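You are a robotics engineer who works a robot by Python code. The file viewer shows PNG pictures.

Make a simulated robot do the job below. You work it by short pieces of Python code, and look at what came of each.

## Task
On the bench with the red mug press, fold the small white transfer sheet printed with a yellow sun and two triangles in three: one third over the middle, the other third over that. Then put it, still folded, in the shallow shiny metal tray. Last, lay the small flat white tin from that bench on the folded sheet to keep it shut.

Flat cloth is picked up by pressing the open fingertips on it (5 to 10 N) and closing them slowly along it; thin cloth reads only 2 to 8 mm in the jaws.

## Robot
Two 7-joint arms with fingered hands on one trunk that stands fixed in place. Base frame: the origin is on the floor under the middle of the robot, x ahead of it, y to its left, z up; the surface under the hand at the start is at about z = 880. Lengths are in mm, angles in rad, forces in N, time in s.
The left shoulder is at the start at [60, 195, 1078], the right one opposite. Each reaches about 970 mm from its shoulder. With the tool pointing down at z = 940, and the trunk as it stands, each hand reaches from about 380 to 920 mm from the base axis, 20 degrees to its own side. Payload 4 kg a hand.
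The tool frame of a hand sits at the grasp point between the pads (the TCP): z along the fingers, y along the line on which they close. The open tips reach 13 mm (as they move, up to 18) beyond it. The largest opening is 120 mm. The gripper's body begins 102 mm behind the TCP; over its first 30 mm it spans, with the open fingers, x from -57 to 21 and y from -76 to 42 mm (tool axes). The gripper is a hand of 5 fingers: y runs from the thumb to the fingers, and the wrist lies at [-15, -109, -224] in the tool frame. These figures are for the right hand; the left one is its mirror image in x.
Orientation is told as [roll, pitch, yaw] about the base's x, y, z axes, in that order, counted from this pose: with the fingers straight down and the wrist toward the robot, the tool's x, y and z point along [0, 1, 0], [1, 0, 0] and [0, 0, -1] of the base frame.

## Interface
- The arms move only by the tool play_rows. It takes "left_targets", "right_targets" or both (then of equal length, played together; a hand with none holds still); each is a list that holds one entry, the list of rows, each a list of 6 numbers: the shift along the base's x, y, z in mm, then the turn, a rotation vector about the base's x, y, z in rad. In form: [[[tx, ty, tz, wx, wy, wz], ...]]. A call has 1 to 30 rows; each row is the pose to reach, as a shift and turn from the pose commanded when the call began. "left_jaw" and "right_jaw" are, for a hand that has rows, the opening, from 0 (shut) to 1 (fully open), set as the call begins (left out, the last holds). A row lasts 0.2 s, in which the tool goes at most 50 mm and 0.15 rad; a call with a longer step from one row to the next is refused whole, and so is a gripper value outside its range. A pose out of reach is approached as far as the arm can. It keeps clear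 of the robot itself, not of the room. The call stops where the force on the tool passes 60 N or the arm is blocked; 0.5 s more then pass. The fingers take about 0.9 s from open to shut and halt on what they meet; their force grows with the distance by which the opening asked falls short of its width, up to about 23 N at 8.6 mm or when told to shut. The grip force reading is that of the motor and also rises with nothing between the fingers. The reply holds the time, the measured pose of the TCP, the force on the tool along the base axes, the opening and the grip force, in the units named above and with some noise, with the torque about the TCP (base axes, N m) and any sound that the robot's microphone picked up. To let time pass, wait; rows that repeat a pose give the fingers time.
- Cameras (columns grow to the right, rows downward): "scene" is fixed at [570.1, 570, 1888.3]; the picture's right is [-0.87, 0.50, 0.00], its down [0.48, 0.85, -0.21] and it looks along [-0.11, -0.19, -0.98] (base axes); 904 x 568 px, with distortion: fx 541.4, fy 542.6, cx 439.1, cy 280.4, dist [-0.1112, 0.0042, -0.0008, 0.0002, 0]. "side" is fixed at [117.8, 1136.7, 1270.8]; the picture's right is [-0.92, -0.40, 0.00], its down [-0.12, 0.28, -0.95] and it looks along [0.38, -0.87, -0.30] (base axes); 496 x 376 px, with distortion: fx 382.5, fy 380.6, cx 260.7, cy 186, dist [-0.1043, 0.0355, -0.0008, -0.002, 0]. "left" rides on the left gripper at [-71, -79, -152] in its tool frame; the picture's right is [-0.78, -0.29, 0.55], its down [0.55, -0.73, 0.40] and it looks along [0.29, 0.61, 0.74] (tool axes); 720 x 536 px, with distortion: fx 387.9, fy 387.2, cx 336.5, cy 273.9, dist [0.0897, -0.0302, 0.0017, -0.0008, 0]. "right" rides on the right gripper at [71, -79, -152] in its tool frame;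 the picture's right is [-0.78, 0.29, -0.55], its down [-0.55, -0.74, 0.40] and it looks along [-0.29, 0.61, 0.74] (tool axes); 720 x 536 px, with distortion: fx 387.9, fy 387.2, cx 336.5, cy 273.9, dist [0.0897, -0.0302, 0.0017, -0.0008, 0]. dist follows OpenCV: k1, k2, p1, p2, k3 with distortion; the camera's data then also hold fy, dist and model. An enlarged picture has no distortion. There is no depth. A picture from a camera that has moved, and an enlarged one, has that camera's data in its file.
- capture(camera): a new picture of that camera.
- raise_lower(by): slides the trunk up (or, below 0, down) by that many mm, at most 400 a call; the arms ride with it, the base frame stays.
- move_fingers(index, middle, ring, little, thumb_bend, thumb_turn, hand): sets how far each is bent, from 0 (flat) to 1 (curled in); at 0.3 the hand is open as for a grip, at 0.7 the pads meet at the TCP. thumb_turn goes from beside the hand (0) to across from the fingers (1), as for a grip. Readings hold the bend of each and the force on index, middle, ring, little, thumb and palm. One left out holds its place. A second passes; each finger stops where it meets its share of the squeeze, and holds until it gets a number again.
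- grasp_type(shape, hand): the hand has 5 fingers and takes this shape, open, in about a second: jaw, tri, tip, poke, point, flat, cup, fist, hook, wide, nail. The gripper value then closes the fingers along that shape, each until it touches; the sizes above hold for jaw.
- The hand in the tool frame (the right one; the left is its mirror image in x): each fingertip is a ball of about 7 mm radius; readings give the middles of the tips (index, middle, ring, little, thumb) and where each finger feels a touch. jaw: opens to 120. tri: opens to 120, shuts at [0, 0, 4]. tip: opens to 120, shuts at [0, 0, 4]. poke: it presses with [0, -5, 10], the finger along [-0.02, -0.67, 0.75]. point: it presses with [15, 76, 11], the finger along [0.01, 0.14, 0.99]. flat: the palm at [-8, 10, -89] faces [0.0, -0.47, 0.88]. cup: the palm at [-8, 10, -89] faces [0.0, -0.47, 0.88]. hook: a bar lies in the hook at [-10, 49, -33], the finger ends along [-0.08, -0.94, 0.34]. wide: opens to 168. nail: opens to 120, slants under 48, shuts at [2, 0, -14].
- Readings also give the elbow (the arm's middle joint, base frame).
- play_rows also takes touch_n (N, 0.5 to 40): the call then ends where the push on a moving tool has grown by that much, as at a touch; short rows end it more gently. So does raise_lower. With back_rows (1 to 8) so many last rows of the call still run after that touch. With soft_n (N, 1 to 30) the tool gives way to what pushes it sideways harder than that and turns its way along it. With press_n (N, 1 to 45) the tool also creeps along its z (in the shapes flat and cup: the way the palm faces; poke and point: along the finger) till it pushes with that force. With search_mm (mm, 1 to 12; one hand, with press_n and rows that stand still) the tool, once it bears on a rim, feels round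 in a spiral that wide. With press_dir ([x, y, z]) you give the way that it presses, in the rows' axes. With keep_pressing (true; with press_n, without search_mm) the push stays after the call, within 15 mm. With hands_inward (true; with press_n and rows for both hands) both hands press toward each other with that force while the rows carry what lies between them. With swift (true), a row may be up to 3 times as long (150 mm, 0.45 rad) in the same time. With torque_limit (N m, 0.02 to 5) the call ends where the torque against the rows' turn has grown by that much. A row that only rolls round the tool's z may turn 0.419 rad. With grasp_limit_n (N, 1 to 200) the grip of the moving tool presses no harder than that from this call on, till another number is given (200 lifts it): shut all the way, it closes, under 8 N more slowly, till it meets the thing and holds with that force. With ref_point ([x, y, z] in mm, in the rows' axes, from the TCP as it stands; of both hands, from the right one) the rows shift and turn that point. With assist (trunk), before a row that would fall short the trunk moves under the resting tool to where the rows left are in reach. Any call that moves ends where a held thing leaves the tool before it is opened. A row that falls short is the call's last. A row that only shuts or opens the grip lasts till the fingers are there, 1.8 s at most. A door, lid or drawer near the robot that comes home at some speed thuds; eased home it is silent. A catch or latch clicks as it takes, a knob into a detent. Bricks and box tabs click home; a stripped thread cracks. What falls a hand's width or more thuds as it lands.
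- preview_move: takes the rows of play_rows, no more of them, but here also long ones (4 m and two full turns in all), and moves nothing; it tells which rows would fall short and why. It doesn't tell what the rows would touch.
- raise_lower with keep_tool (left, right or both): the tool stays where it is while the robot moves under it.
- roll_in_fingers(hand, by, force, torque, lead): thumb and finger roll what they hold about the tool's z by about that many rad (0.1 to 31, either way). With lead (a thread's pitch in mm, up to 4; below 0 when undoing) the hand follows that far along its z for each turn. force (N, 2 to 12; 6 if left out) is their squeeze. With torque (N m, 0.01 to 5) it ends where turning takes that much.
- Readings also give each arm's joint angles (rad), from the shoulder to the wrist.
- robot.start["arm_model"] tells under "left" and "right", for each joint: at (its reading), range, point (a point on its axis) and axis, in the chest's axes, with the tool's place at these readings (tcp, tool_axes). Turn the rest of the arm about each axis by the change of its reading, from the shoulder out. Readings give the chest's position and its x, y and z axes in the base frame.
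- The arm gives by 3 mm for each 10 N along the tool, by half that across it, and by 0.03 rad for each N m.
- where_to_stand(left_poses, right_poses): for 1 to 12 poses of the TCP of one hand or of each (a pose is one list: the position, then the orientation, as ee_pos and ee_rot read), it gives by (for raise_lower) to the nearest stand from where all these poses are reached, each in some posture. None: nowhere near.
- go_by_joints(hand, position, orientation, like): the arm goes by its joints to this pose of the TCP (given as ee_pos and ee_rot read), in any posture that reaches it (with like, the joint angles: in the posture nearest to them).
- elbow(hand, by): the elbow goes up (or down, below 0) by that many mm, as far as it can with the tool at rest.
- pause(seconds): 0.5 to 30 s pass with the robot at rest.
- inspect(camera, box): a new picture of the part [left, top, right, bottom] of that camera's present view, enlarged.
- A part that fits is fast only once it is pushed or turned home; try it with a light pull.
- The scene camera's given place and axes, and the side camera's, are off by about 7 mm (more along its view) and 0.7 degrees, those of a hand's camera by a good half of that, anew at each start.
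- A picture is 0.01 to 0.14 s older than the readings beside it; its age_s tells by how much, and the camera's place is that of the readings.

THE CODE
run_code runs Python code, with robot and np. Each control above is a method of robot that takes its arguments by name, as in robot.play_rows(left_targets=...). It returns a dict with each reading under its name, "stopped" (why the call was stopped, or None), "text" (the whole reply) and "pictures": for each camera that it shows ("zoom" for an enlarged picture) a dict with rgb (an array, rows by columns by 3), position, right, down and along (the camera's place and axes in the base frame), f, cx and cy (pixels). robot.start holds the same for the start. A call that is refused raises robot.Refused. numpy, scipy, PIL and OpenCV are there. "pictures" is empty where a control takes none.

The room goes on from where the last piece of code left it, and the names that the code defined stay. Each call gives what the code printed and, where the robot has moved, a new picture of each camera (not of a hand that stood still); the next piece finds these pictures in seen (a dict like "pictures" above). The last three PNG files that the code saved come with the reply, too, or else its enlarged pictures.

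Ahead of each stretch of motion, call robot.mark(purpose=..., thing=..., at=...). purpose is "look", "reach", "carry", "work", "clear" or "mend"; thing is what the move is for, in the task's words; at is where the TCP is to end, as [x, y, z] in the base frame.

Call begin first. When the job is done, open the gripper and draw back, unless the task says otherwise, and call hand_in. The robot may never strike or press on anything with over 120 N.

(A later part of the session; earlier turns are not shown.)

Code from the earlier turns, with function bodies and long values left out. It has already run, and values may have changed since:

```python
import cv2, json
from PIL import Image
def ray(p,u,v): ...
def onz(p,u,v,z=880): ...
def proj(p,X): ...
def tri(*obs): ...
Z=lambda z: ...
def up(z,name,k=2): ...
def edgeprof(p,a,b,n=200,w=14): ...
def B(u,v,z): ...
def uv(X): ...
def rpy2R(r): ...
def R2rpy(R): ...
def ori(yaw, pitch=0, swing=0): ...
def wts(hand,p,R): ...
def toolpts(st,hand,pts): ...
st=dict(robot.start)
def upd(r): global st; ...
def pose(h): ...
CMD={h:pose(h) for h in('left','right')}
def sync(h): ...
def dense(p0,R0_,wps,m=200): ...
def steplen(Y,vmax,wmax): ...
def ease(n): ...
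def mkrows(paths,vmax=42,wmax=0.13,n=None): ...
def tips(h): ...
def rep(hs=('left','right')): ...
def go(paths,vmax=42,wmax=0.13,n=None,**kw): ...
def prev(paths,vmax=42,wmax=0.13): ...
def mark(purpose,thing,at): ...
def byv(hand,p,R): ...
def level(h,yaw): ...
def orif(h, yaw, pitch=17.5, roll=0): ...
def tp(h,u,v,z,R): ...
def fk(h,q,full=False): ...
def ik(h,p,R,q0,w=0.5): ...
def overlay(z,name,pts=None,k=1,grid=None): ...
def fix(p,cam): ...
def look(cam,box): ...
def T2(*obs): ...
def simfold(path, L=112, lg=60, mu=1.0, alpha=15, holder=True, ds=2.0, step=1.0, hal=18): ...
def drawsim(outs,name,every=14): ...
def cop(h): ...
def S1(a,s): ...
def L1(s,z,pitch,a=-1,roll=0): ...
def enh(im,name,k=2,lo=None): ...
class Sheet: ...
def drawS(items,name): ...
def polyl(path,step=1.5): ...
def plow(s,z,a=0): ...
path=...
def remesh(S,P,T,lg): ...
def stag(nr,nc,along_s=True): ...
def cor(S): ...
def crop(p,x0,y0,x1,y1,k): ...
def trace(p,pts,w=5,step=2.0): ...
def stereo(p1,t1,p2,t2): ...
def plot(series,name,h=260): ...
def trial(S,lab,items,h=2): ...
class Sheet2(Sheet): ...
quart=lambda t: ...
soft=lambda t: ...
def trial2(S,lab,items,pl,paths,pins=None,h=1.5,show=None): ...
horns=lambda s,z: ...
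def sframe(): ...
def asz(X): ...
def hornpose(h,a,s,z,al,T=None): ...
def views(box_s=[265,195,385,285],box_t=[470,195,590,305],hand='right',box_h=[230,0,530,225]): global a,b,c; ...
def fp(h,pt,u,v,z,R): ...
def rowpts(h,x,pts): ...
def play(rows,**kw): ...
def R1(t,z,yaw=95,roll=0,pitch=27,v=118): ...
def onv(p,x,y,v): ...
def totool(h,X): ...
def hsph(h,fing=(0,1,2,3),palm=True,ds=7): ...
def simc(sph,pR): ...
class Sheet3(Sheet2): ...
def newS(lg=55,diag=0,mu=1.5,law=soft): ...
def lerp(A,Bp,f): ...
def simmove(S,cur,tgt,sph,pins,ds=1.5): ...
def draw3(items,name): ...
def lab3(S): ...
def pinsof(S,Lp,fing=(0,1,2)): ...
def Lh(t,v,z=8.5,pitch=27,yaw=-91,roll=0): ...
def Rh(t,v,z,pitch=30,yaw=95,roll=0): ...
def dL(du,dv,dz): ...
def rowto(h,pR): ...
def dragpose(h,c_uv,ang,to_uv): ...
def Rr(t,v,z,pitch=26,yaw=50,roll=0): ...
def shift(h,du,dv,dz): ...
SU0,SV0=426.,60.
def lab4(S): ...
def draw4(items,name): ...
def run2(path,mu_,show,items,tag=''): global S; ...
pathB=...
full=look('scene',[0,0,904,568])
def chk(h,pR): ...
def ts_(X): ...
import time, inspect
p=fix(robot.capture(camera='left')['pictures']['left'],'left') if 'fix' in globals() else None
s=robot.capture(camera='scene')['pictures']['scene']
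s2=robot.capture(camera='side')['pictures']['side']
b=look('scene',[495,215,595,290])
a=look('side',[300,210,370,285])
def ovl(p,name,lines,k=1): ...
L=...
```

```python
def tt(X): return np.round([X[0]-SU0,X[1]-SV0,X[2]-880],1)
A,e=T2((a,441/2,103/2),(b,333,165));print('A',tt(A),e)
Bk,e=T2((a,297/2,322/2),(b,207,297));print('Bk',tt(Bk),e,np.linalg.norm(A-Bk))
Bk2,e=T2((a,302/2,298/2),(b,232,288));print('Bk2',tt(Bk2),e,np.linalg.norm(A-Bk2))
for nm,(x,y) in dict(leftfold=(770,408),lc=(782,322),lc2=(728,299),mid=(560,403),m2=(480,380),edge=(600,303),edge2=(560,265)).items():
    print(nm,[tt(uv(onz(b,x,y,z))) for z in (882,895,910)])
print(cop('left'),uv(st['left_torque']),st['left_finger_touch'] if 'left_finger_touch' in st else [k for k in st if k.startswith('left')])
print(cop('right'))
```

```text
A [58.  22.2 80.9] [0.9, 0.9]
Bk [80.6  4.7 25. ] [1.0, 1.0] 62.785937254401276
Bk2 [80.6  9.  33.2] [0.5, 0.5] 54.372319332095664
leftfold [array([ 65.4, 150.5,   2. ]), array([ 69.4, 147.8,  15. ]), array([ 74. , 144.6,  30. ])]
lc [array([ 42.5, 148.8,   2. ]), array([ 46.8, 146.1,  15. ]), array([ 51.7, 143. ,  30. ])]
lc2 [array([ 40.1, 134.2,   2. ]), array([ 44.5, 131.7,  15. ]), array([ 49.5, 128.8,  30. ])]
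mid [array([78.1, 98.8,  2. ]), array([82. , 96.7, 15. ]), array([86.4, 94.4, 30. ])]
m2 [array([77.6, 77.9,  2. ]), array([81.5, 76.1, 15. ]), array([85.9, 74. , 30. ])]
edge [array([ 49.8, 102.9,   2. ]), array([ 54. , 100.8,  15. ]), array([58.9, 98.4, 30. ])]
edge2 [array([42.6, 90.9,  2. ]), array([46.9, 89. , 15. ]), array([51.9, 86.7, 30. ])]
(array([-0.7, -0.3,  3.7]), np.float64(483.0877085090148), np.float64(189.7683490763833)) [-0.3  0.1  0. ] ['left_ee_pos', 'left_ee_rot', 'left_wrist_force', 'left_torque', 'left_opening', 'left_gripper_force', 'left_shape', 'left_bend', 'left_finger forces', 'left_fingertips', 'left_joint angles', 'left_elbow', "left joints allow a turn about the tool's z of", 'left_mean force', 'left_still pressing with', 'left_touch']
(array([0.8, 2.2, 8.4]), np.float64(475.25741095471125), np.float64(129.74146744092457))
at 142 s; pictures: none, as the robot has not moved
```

```python
print(full,pathB,path)
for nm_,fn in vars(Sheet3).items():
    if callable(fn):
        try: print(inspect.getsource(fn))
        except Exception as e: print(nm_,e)
print(Sheet3.__mro__)
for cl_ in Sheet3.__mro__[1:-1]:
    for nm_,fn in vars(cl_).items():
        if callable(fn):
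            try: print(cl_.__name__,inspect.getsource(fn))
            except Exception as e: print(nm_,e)
```

```text
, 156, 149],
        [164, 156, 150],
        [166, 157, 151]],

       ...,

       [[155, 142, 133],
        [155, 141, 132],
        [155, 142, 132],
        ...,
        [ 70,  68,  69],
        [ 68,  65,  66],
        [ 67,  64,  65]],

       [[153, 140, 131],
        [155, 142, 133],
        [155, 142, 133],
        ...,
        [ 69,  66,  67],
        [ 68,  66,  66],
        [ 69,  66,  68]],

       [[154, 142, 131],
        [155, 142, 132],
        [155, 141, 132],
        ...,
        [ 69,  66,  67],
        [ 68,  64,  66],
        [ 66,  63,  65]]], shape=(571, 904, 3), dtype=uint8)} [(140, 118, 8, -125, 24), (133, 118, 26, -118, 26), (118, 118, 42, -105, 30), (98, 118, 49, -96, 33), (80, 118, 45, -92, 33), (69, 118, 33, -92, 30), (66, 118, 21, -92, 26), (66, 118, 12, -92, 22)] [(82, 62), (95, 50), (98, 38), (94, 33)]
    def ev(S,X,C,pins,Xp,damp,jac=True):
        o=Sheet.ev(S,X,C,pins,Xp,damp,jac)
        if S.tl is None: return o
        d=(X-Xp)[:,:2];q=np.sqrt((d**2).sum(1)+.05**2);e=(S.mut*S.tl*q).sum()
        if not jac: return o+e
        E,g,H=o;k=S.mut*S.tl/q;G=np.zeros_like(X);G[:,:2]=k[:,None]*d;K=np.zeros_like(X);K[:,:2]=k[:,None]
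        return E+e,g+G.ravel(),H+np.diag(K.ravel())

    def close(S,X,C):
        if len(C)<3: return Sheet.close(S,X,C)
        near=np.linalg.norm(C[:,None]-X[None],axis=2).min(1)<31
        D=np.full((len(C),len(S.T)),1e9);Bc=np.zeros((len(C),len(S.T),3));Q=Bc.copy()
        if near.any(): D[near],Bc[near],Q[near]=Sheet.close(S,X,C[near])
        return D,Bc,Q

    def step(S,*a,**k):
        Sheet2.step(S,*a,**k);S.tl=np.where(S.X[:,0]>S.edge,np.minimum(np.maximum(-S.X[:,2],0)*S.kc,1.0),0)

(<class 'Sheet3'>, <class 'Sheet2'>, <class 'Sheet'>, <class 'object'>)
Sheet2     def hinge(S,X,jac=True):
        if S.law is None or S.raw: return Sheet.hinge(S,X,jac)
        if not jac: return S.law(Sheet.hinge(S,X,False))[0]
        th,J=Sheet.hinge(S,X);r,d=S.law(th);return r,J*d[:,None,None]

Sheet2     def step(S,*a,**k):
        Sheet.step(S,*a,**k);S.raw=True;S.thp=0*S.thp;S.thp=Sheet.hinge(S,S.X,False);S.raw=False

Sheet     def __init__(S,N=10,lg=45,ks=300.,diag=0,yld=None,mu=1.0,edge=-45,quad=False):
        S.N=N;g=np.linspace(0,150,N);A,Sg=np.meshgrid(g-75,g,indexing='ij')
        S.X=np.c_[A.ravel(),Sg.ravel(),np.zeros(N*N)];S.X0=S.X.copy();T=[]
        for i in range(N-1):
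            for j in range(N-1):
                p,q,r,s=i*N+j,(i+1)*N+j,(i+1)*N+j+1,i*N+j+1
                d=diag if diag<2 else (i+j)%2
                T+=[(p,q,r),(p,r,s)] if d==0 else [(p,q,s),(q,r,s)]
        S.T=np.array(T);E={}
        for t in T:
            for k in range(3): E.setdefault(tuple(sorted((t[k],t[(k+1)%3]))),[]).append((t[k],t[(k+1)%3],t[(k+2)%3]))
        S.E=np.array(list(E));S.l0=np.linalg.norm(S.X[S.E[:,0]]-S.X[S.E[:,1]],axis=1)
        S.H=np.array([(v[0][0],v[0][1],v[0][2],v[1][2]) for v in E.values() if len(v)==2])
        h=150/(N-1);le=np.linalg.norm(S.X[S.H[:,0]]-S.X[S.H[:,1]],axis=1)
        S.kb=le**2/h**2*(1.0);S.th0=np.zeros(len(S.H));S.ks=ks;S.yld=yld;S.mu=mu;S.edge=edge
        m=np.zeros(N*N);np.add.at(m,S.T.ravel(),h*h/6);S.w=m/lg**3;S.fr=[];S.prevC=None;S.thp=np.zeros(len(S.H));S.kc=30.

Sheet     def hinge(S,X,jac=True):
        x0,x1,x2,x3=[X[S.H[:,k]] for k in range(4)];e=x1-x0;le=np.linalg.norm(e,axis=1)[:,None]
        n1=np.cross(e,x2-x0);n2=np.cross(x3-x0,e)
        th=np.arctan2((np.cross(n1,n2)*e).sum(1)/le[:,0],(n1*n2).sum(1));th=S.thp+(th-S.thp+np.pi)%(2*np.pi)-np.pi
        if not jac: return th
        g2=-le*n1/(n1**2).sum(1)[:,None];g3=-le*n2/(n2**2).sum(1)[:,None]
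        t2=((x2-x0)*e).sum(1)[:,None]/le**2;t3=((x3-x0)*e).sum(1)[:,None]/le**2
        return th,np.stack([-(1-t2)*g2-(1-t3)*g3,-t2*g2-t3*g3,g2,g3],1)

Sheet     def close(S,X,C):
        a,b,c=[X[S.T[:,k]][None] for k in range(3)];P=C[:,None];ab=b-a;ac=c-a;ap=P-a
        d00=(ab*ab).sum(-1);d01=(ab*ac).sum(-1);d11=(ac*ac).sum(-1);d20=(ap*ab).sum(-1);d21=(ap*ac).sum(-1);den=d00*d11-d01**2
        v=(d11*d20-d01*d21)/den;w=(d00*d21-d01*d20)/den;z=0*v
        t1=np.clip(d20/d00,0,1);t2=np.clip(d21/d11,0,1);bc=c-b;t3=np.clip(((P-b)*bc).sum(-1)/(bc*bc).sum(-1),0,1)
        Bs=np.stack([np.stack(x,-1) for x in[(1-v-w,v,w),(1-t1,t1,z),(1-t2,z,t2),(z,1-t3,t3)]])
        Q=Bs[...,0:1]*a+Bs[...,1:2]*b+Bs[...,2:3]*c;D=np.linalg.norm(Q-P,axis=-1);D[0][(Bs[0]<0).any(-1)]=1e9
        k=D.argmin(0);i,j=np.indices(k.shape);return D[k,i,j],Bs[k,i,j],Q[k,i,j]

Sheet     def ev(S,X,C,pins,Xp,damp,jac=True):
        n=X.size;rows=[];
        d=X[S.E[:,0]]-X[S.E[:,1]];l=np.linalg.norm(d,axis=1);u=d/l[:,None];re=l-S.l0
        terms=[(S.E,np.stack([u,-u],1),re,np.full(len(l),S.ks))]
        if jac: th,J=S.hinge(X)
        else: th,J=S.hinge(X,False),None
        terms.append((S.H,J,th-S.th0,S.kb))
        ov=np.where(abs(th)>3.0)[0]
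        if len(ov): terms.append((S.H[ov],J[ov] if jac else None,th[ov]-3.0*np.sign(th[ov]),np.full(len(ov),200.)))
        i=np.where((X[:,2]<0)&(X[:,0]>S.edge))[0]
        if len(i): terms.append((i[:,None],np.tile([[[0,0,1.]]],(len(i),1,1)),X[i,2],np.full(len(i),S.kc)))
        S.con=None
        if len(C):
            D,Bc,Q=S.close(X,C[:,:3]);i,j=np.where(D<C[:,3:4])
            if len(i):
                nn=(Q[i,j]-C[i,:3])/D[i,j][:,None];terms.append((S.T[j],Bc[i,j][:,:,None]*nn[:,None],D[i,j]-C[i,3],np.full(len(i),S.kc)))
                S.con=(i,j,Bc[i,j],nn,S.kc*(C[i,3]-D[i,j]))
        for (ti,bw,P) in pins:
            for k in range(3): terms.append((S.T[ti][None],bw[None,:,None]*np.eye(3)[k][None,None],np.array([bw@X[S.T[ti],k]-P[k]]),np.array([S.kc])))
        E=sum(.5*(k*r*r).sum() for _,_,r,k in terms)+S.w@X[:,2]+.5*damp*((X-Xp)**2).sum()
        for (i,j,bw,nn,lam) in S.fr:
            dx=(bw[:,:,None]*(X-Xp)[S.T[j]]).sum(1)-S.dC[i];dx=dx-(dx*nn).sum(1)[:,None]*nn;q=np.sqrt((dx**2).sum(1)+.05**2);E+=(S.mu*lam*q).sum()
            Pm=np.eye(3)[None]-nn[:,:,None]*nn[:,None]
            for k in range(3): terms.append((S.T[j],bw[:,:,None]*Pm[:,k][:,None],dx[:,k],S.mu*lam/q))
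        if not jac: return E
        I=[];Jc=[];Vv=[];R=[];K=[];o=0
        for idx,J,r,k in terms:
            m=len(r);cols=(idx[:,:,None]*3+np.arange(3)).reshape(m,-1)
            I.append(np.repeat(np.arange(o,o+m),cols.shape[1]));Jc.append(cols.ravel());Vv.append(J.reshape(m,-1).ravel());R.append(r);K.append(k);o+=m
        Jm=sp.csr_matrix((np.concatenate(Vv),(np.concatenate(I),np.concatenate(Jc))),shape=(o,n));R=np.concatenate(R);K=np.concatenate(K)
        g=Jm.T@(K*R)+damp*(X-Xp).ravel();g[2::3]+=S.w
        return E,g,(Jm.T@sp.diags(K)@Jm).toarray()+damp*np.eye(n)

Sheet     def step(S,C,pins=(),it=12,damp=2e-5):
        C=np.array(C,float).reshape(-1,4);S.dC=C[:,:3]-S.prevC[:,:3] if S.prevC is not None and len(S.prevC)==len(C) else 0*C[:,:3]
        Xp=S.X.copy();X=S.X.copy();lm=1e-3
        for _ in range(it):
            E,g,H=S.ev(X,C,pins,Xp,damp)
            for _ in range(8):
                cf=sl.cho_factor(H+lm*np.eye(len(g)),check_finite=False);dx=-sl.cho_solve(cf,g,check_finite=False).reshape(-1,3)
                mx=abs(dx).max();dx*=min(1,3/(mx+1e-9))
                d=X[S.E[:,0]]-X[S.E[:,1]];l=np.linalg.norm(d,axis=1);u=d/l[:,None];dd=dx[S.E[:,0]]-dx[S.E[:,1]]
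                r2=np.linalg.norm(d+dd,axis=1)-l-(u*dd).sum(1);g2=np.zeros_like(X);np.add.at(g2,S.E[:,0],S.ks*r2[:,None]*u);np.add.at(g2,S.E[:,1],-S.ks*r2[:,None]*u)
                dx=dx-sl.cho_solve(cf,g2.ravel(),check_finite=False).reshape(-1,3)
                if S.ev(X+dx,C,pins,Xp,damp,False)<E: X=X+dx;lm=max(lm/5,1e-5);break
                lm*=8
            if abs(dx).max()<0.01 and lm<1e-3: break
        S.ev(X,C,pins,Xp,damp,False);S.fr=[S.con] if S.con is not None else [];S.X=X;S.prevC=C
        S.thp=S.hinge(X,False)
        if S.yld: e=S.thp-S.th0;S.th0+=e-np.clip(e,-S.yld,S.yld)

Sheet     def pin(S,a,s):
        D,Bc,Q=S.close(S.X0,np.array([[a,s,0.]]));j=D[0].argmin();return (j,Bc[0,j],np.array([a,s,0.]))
at 142 s; pictures: none, as the robot has not moved
```

```python
import copy
SPH={'right':hsph('left',(0,1,2),True),'left':hsph('right',(1,2,3),False)};SPH['left'][:,3]-=1.5;SPH['right'][:,3]-=1
def start3(mu_,diag=0,lg=65,s0=117):
    S=newS(mu=mu_,lg=lg,diag=diag);S.edge=-200;pins=[S.pin(61-75,38),S.pin(55-75,73),S.pin(41-75,93),S.pin(37.5-75,5),S.pin(37.5-75,145)]
    cur={'right':Lh(138,SV0+s0,-14,pitch=19,yaw=-127),'left':(CMD['right'][0]+[0,0,1.5],CMD['right'][1])}
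    return S,cur,pins
def lab5(S): return 'F%.2f '%S.fmax+' '.join('(%d,%d,%d)'%(S.X[i,0]+75,S.X[i,1],S.X[i,2]) for i in (72,76,80,45,49,53))
def cont(S,cur,pins,path,items,show,tag=''):
    for k,pR in enumerate(path):
        C=simmove(S,cur,pR if isinstance(pR,dict) else {'right':pR},SPH,pins,ds=2)
        if k in show: items.append((f'{tag} k{k} '+lab5(S),S.X.copy(),S.E,C));print(items[-1][0])
PA=[Lh(138,SV0+117,8,pitch=19,yaw=-127),Lh(133,SV0+116,28,pitch=19,yaw=-121),Lh(118,SV0+117,42,pitch=23,yaw=-107),Lh(98,SV0+117,49,pitch=26,yaw=-97),Lh(81,SV0+117,45,pitch=26,yaw=-93),Lh(70,SV0+117,34,pitch=25,yaw=-92,roll=3),Lh(64,SV0+116,26,pitch=23,yaw=-92,roll=5)]
items=[];ST={}
t0=time.time()
for dg in (0,1):
    S,cur,pins=start3(1.5,dg);cont(S,cur,pins,PA,items,(3,6),f'd{dg}');ST[dg]=(S,cur,pins);print(time.time()-t0)
draw4(items,'a.png')
```

```text
d0 k3 F0.41 (99,0,67) (95,74,68) (88,149,69) (88,0,13) (88,74,13) (89,149,13)
d0 k6 F1.47 (48,5,61) (43,78,47) (33,148,27) (81,0,18) (87,75,13) (87,149,13)
12.072709798812866
d1 k3 F0.14 (119,-3,53) (103,68,64) (83,140,75) (92,0,5) (90,74,11) (83,148,20)
d1 k6 F1.00 (52,-6,32) (40,66,22) (29,139,6) (93,0,5) (90,75,10) (83,149,17)
23.68168568611145
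at 142 s; pictures: a.png
```

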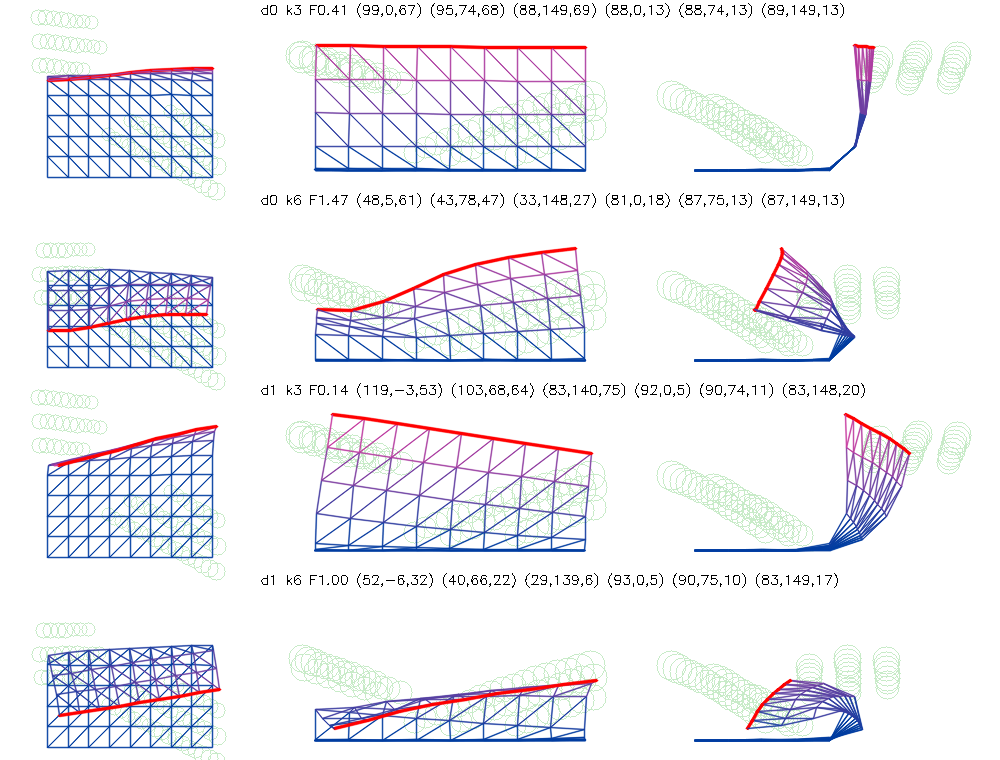

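```python
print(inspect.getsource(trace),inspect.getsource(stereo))
te=np.array([(333,165),(370,150),(410,141),(445,138),(475,146),(500,163),(520,190),(536,222),(552,255),(572,283),(592,300),(615,308),(640,312)],float)
tz=np.array([(441,103),(490,131),(530,158),(565,187),(595,225),(620,268),(636,315),(642,365),(642,420),(640,490),(632,520)],float)/2
def dens(P,k=10): 
    s=np.r_[0,np.cumsum(np.linalg.norm(np.diff(P,axis=0),axis=1))];q=np.linspace(0,s[-1],k*len(P));return np.c_[np.interp(q,s,P[:,0]),np.interp(q,s,P[:,1])]
Xs=stereo(b,te,a,dens(tz))
print([ts_(x).tolist() for x in Xs]);print(np.cumsum(np.linalg.norm(np.diff(np.array(Xs)[:,:3],axis=0),axis=1)))
z4=look('scene',[545,245,590,280]);overlay(z4,'b.png',pts=[])
z5=look('side',[318,245,378,290]);overlay(z5,'a.png',pts=[],k=2)
z6=look('right',[380,110,560,245]);overlay(z6,'c.png',pts=[])
```

```text
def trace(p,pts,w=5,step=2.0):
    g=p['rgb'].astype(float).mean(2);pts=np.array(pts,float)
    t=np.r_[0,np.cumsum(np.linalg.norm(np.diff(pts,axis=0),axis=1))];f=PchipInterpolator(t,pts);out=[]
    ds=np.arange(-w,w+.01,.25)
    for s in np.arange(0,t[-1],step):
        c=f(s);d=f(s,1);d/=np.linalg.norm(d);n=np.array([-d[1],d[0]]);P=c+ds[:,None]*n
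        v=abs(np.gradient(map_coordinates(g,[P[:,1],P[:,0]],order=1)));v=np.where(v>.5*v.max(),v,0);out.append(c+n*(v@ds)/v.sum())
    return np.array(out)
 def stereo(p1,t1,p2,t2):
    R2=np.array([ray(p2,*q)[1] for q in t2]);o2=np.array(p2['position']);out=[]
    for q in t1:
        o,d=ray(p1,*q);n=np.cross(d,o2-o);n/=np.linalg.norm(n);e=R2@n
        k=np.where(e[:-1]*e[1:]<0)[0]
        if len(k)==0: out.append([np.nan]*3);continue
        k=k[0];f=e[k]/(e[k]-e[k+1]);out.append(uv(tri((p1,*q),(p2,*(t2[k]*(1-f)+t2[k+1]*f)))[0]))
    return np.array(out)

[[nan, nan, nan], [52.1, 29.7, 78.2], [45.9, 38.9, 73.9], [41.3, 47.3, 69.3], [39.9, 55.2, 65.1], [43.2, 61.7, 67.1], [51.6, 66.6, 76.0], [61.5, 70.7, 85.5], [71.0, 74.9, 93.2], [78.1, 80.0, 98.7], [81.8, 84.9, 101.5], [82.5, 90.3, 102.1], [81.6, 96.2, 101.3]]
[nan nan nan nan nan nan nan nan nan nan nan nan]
at 142 s; pictures: b.png, a.png, c.png
```

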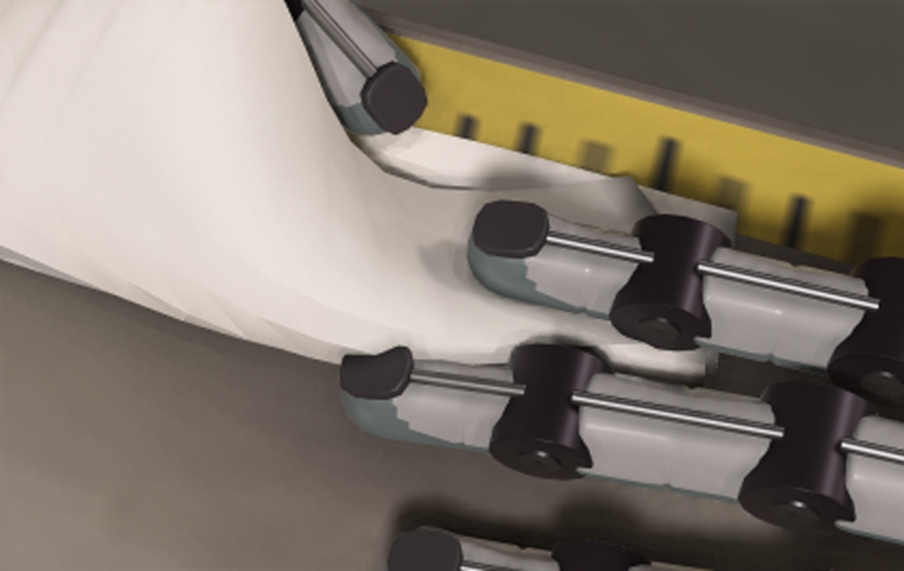

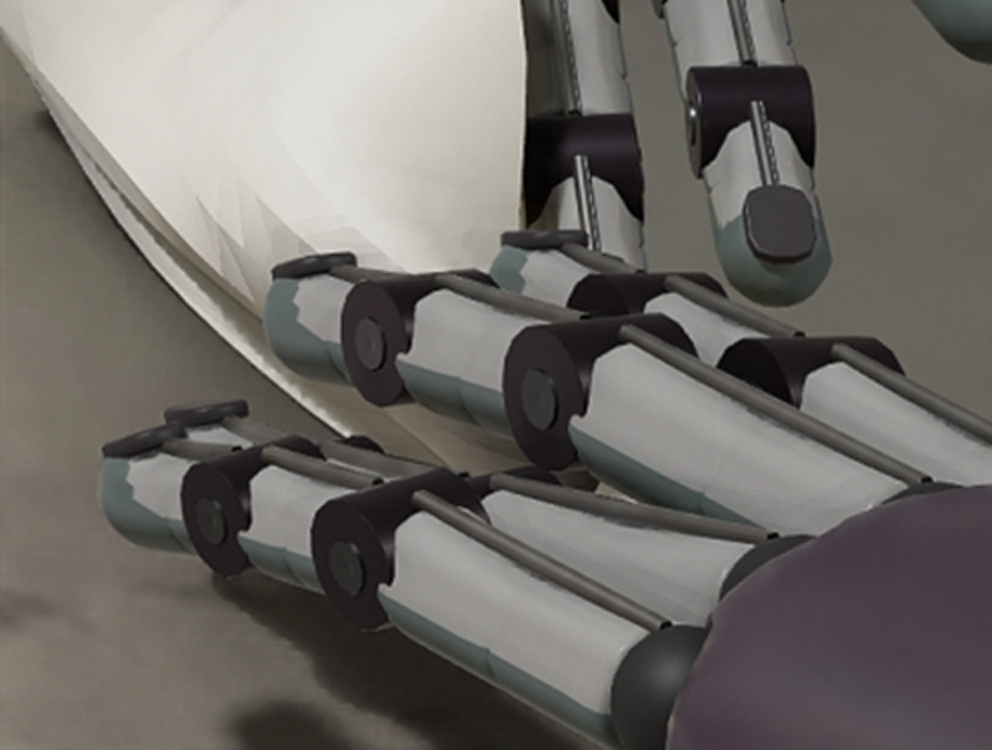

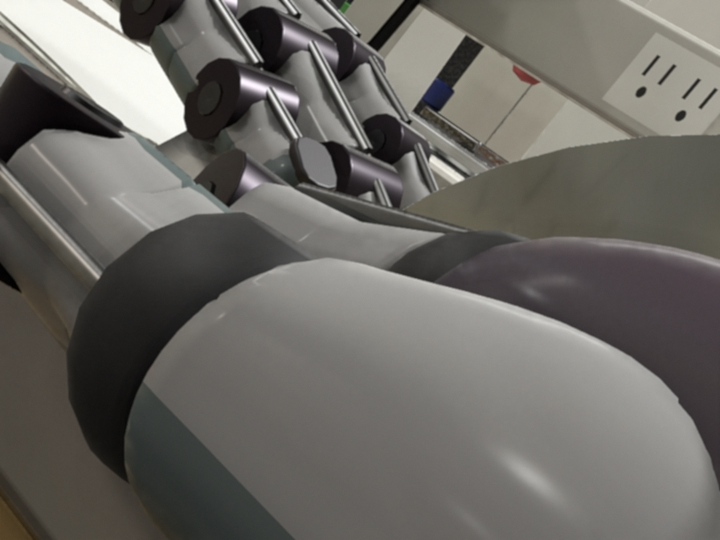

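```python
def branch(s3): return copy.deepcopy(s3)
items=[]
for dg in (0,):
  for dv,dt,dz in ((-10,0,0),(10,0,0),(0,0,-12),(-10,0,-12)):
    S,cur,pins=branch(ST[dg]);cont(S,cur,pins,[Lh(64+dt,SV0+116+dv,26+dz,pitch=23,yaw=-92,roll=5)],items,(0,),f'd{dg} dv{dv} dz{dz}')
    if S.con is not None:
        m=S.con[0]<len(SPH['right']);print('  contact',[(np.round(bw@S.X0[S.T[j]][:,:2]+[75,0]).tolist(),round(l,2)) for j,bw,l in zip(S.con[1][m],S.con[2][m],S.con[4][m])])
draw4(items,'a.png')
```

```text
d0 dv-10 dz0 k0 F0.54 (70,-1,57) (51,69,45) (28,134,36) (91,0,8) (91,75,8) (81,147,22)
  contact [([122.0, 109.0], np.float64(0.54))]
d0 dv10 dz0 k0 F0.29 (30,9,54) (35,82,41) (38,155,25) (73,1,20) (84,75,15) (91,149,9)
  contact [([122.0, 123.0], np.float64(0.2))]
d0 dv0 dz-12 k0 F2.79 (39,8,50) (38,79,28) (35,150,6) (83,0,18) (90,75,9) (92,149,7)
  contact [([123.0, 115.0], np.float64(0.14)), ([99.0, 103.0], np.float64(0.53))]
d0 dv-10 dz-12 k0 F6.06 (47,-2,27) (41,71,22) (31,143,7) (93,0,0) (93,75,3) (85,147,21)
  contact [([117.0, 131.0], np.float64(0.56)), ([117.0, 131.0], np.float64(0.56)), ([104.0, 94.0], np.float64(2.53)), ([104.0, 94.0], np.float64(2.53))]
at 142 s; pictures: a.png
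```

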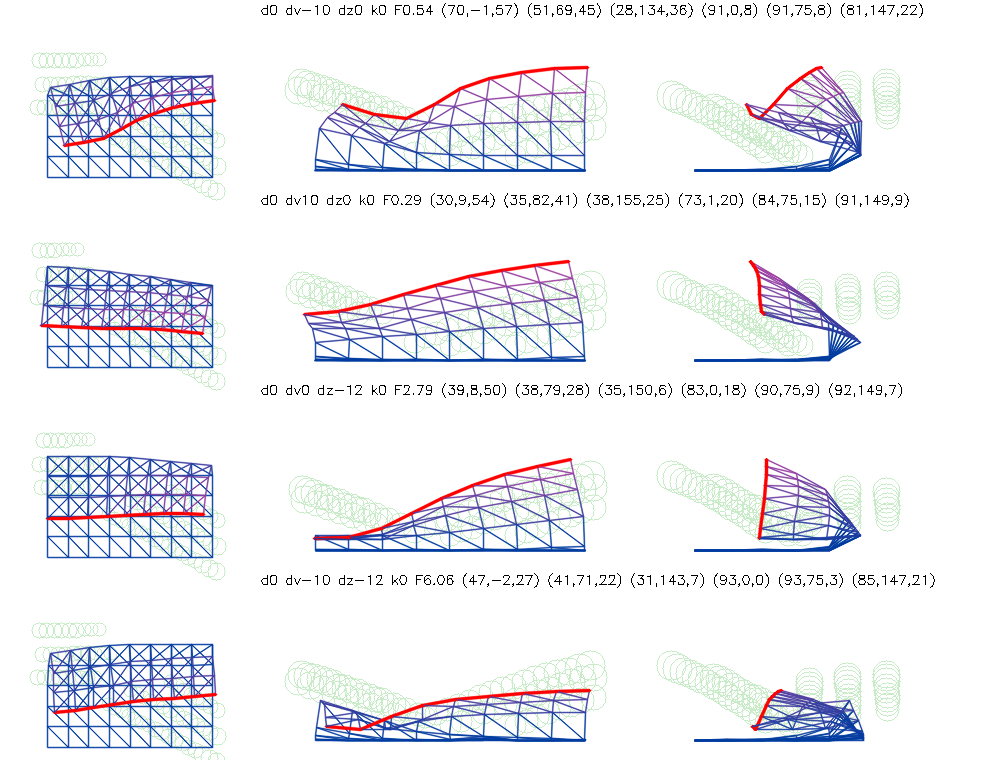

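```python
def stereo_all(p1,t1,p2,t2):
    R2=np.array([ray(p2,*q)[1] for q in t2]);o2=np.array(p2['position'])
    for q in t1:
        o,d=ray(p1,*q);n=np.cross(d,o2-o);n/=np.linalg.norm(n);e=R2@n
        ks=np.where(e[:-1]*e[1:]<0)[0];out=[]
        for k in ks:
            f=e[k]/(e[k]-e[k+1]);out.append(ts_(uv(tri((p1,*q),(p2,*(t2[k]*(1-f)+t2[k+1]*f)))[0])).tolist())
        print(q,out)
stereo_all(b,te,a,dens(tz))
for q in tz: print(q*2,[ts_(onv(a,*q,SV0+s_)).tolist() for s_ in (40,60,80,100)])
pr=look('right',[380,60,720,315]);overlay(pr,'c.png',pts=[])
```

```text
[333. 165.] []
[370. 150.] [[52.1, 29.7, 78.2]]
[410. 141.] [[45.9, 38.9, 73.9], [16.7, 47.6, -8.8]]
[445. 138.] [[41.3, 47.3, 69.3], [21.6, 53.6, 14.1]]
[475. 146.] [[39.9, 55.2, 65.1], [26.9, 59.6, 28.8]]
[500. 163.] [[43.2, 61.7, 67.1], [31.7, 65.9, 34.6]]
[520. 190.] [[51.6, 66.6, 76.0], [35.9, 72.7, 31.0]]
[536. 222.] [[61.5, 70.7, 85.5], [40.0, 79.6, 22.4]]
[552. 255.] [[71.0, 74.9, 93.2], [45.1, 86.4, 15.4]]
[572. 283.] [[78.1, 80.0, 98.7]]
[592. 300.] [[81.8, 84.9, 101.5]]
[615. 308.] [[82.5, 90.3, 102.1], [57.5, 103.1, 25.0]]
[640. 312.] [[81.6, 96.2, 101.3], [60.1, 107.6, 34.9]]
[441. 103.] [[68.2, 40.0, 89.7], [80.9, 60.0, 99.5], [93.6, 80.0, 109.3], [106.3, 100.0, 119.1]]
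[490. 131.] [[55.8, 40.0, 81.4], [68.9, 60.0, 91.5], [82.0, 80.0, 101.6], [95.1, 100.0, 111.7]]
[530. 158.] [[45.5, 40.0, 73.6], [58.9, 60.0, 83.9], [72.3, 80.0, 94.3], [85.7, 100.0, 104.6]]
[565. 187.] [[36.2, 40.0, 65.4], [49.9, 60.0, 76.0], [63.6, 80.0, 86.6], [77.3, 100.0, 97.2]]
[595. 225.] [[27.9, 40.0, 55.1], [41.8, 60.0, 66.0], [55.8, 80.0, 77.0], [69.8, 100.0, 87.9]]
[620. 268.] [[20.6, 40.0, 43.7], [34.8, 60.0, 55.0], [49.0, 80.0, 66.3], [63.2, 100.0, 77.6]]
[636. 315.] [[15.5, 40.0, 31.6], [29.9, 60.0, 43.3], [44.3, 80.0, 54.9], [58.6, 100.0, 66.6]]
[642. 365.] [[12.9, 40.0, 19.0], [27.4, 60.0, 31.1], [41.8, 80.0, 43.2], [56.3, 100.0, 55.3]]
[642. 420.] [[11.8, 40.0, 5.3], [26.3, 60.0, 17.9], [40.7, 80.0, 30.4], [55.2, 100.0, 42.9]]
[640. 490.] [[10.8, 40.0, -12.2], [25.3, 60.0, 0.9], [39.9, 80.0, 14.0], [54.4, 100.0, 27.1]]
[632. 520.] [[12.3, 40.0, -19.4], [26.8, 60.0, -6.0], [41.2, 80.0, 7.3], [55.7, 100.0, 20.6]]
at 142 s; pictures: c.png
```

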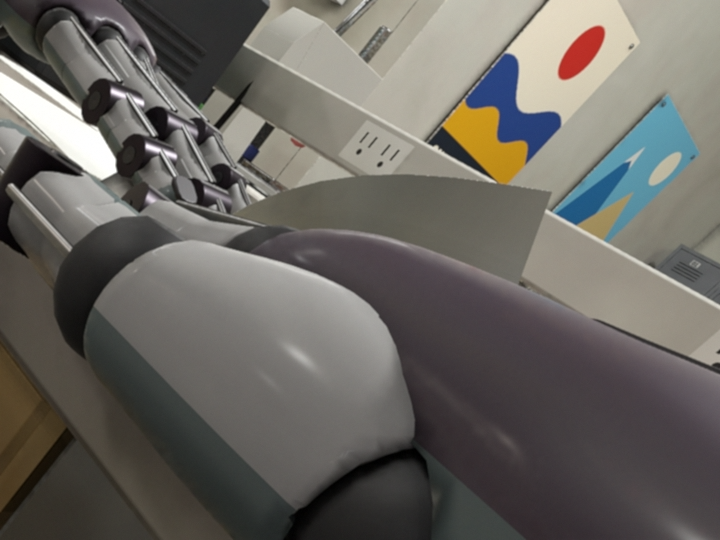

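```python
P=[Lh(67,SV0+126,23,pitch=23,yaw=-92,roll=5)]
mark('work','transfer sheet',P[-1][0])
r=go({'left':P},vmax=5)
rep(['left','right'])
b=look('scene',[495,215,595,290]); a=look('side',[300,210,385,290])
ovl(b,'b.png',L);ovl(a,'a.png',[],2)
```

```text
t 143.1 stopped None
left uvz [513.  283.9 833.3] rot [0.096, -0.404, -0.859] F [-1.  -0.8  2.5] open 203.0 ff [0.0, 0.0, 0.0, 0.0, 0.1, 0.0]
   tips [[489.8, 185.6, 906.5], [514.1, 173.8, 902.5], [536.9, 186.1, 895.6], [560.2, 210.8, 911.6], [400.1, 382.5, 880.5]]
right uvz [396.1  67.7 820.1] rot [0.142, -0.421, 1.792] F [0.8 0.6 7.5] open 0.0 ff [0.0, 0.0, 0.1, 0.1, 0.0, 0.1]
   tips [[440.7, 152.0, 893.2], [467.0, 152.8, 889.1], [481.1, 132.7, 886.7], [486.4, 96.0, 887.7], [388.4, 126.4, 904.5]]
at 143 s; pictures: scene, left, side, b.png, a.png
```

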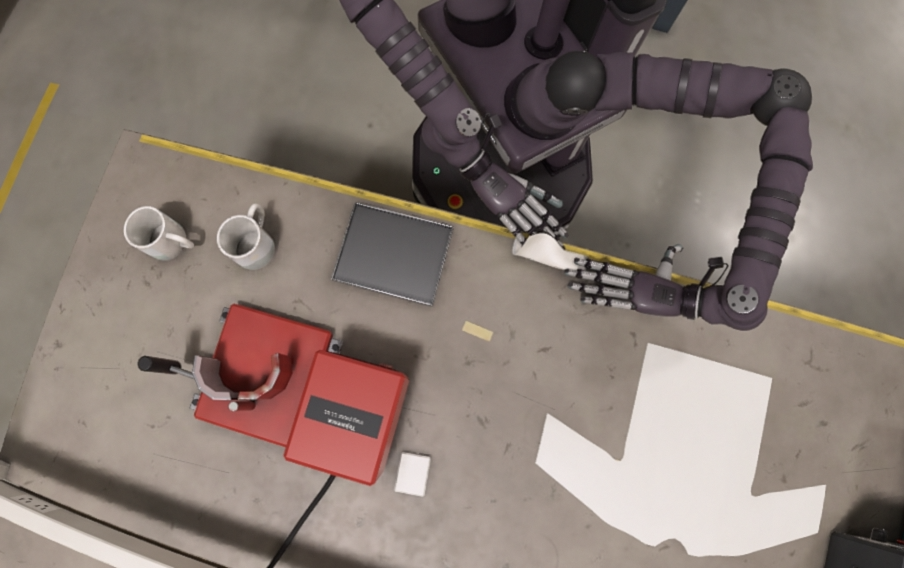

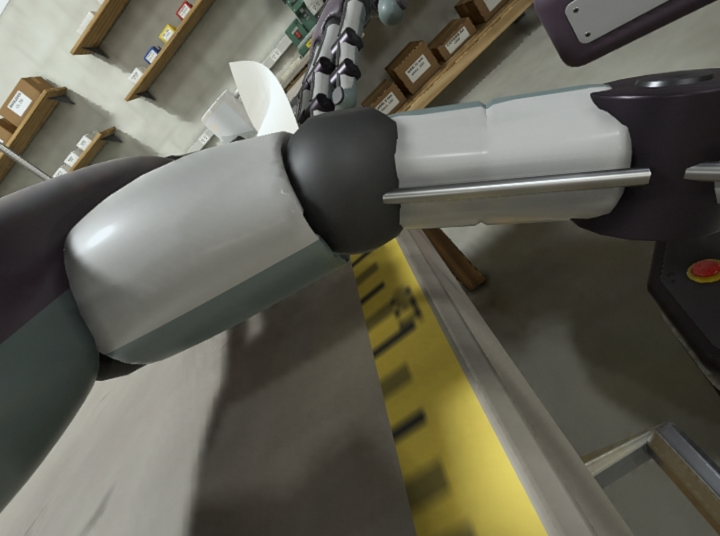

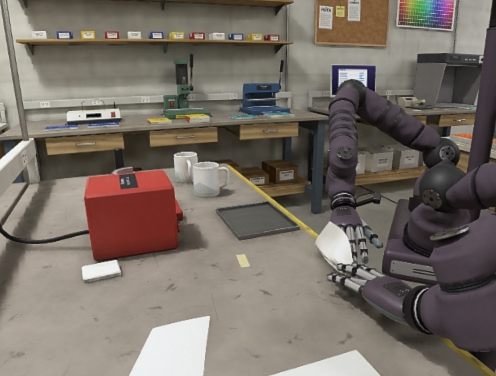

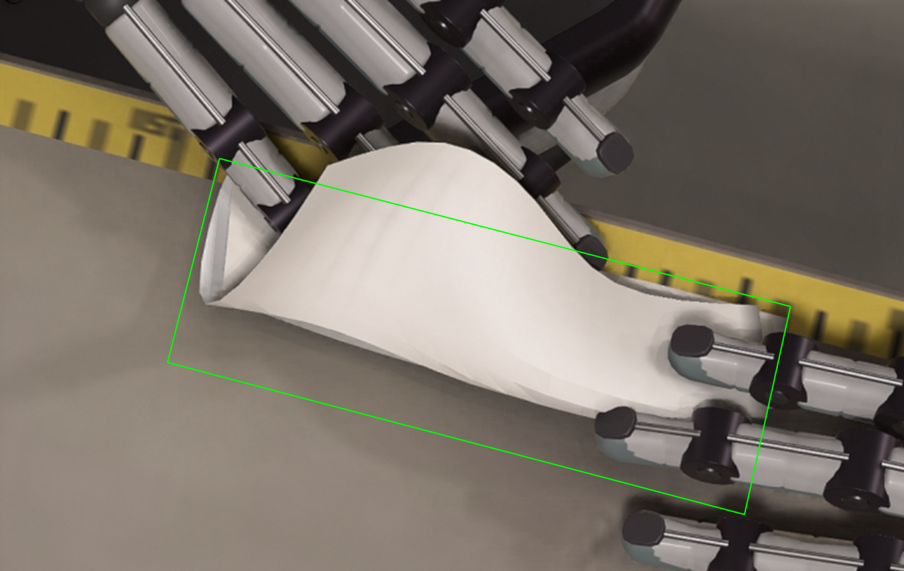

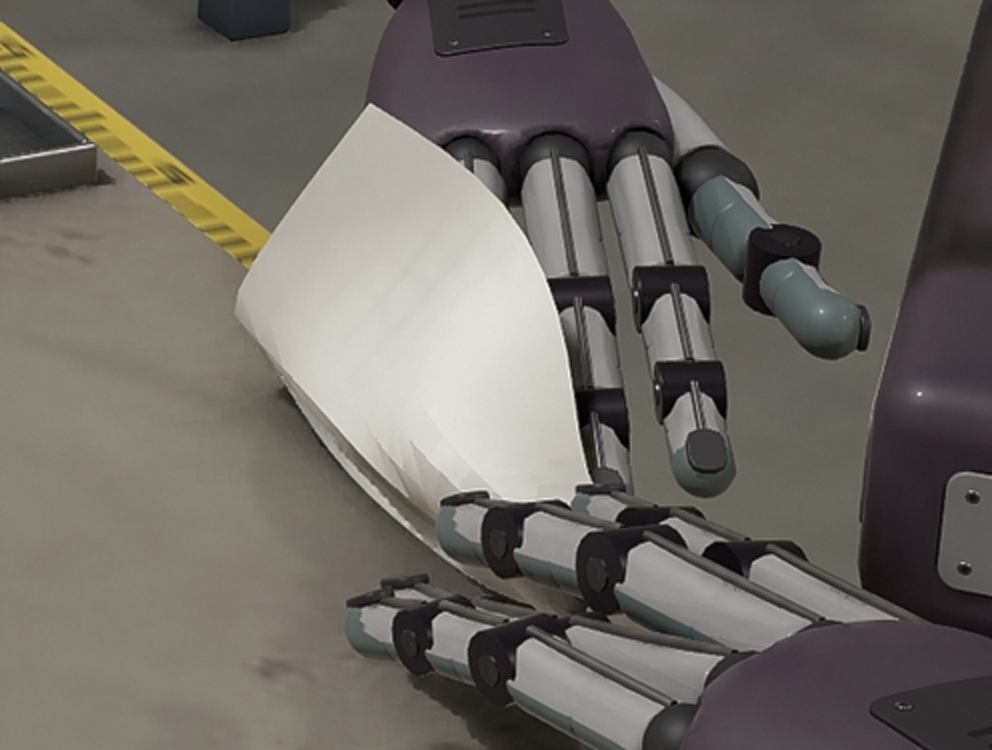

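```python
P=[Lh(66,SV0+129,19,pitch=21.5,yaw=-92,roll=5),Lh(66,SV0+130,12,pitch=19.5,yaw=-92,roll=5)]
print(chk('left',P[-1]))
mark('work','transfer sheet',P[-1][0])
r=go({'left':P},vmax=5)
rep(['left','right'])
b=look('scene',[495,215,595,290]); a=look('side',[300,210,385,290])
ovl(b,'b.png',L);ovl(a,'a.png',[],2)
```

```text
[[490, 188, 16], [514, 177, 11], [537, 190, 5], [560, 214, 23], [399, 386, 3], [436, 419, 60], [518, 469, 125], [513, 312, 37]]
t 144.4 stopped None
left uvz [512.  292.4 829.5] rot [0.091, -0.349, -0.85] F [-1.1 -1.8  4.2] open 203.5 ff [0.0, 0.1, 0.7, 0.0, 0.0, 0.0]
   tips [[490.9, 189.4, 897.7], [514.0, 178.6, 892.5], [536.5, 191.3, 886.0], [559.8, 215.5, 903.6], [398.5, 387.4, 882.1]]
right uvz [396.3  67.7 820.4] rot [0.142, -0.423, 1.792] F [0.9 0.6 7.9] open 0.0 ff [0.1, 0.1, 0.1, 0.0, 0.0, 0.0]
   tips [[440.7, 151.9, 893.6], [467.1, 152.7, 889.7], [480.2, 133.4, 885.4], [486.5, 95.9, 888.1], [388.4, 126.2, 904.9]]
at 144 s; pictures: scene, left, side, b.png, a.png
```

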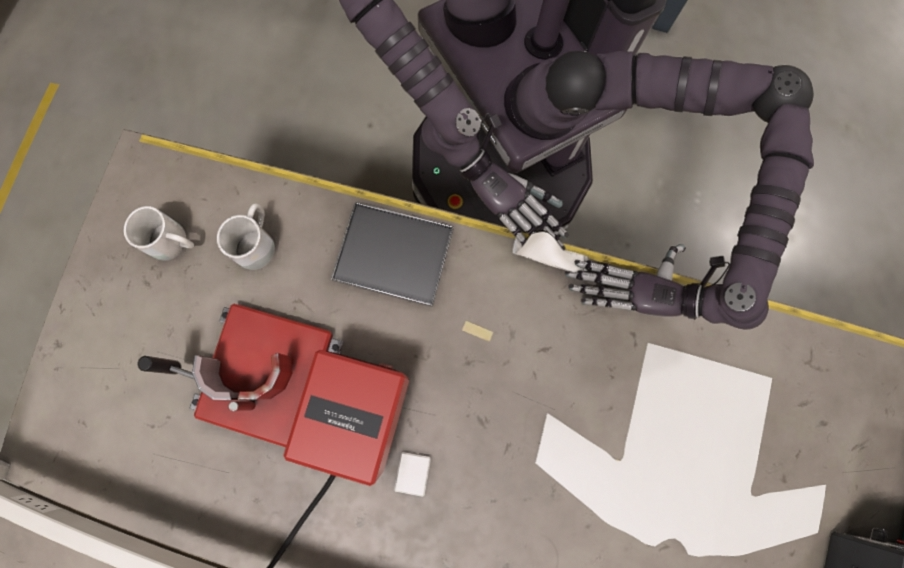

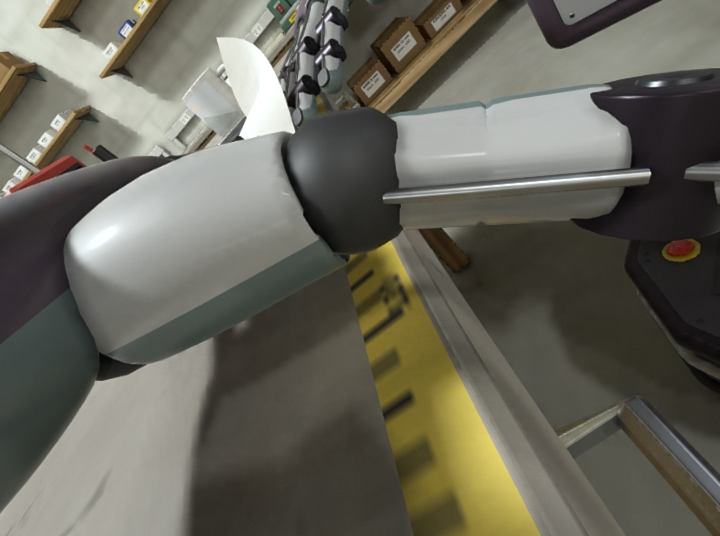

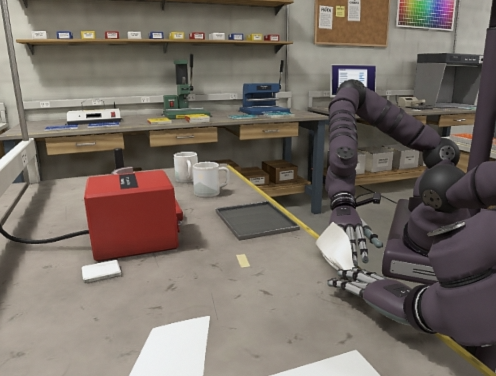

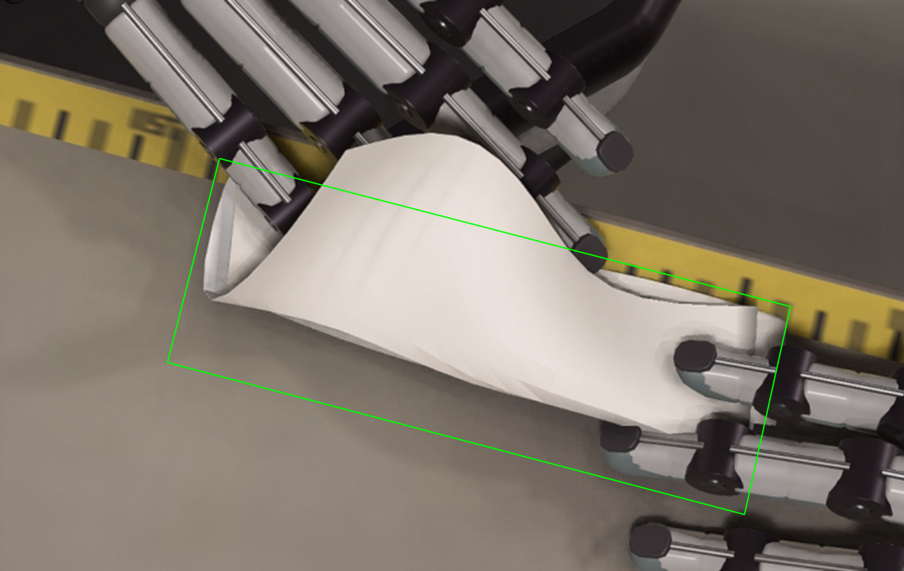

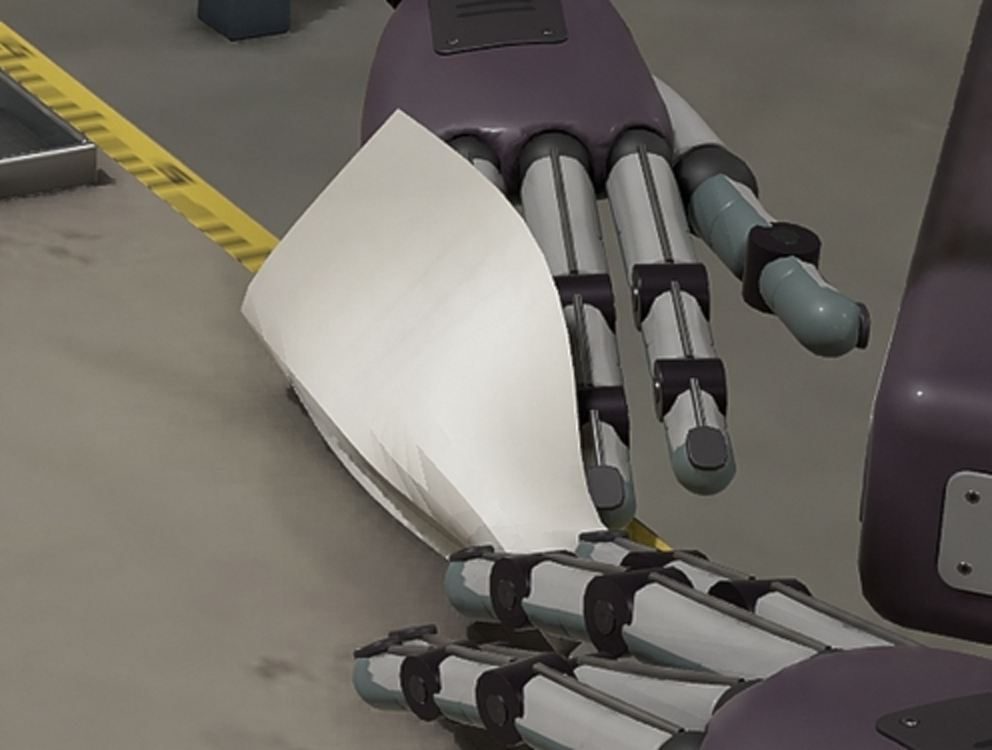

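```python
P=[Lh(63,SV0+129,14,pitch=19.5,yaw=-92,roll=8)]
print(chk('left',P[-1]))
mark('work','transfer sheet',P[-1][0])
r=go({'left':P},vmax=5)
r=upd(robot.move_fingers(hand='left',index=0.1,ring=0.0));print(r['stopped'])
rep(['left','right']);print(st['left_bend'],st['left_fingertips'],st['left_touch'],cop('left'))
b=look('scene',[495,215,595,290]); a=look('side',[300,210,385,290])
ovl(b,'b.png',L);ovl(a,'a.png',[],2)
```

```text
[[488, 187, 19], [511, 176, 15], [534, 189, 9], [556, 213, 29], [396, 385, 0], [431, 418, 58], [509, 468, 128], [509, 311, 40]]
None
t 146.5 stopped None
left uvz [512.3 290.1 831.8] rot [0.145, -0.348, -0.868] F [ 0.8 -2.5  5.2] open 201.1 ff [0.1, 0.0, 0.1, 0.0, 0.0, 0.0]
   tips [[489.9, 191.2, 891.0], [512.0, 176.5, 893.3], [534.4, 189.4, 890.2], [556.3, 213.4, 908.5], [396.2, 385.2, 878.4]]
right uvz [396.1  67.9 820. ] rot [0.139, -0.418, 1.794] F [0.1 1.1 6.9] open 0.0 ff [0.0, 0.1, 0.0, 0.0, 0.0, 0.0]
   tips [[440.5, 152.5, 892.7], [465.8, 154.5, 888.6], [479.4, 133.4, 887.1], [487.3, 96.4, 887.3], [388.2, 126.8, 904.1]]
[0.01, 0.01, 0.03, 0.0, 0.0, 0.0] [[-10.9, 114.6, -23.2], [11.8, 127.5, -17.7], [33.1, 112.6, -16.7], [56.5, 94.6, -39.5], [-111.7, -64.2, -89.9]] [None, None, [32.4, 111.0, -11.5], None, None] (array([ 0.8, -2.5,  5.2]), np.float64(486.87293490306513), np.float64(188.31613403730813))
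at 146 s; pictures: scene, left, side, b.png, a.png
```

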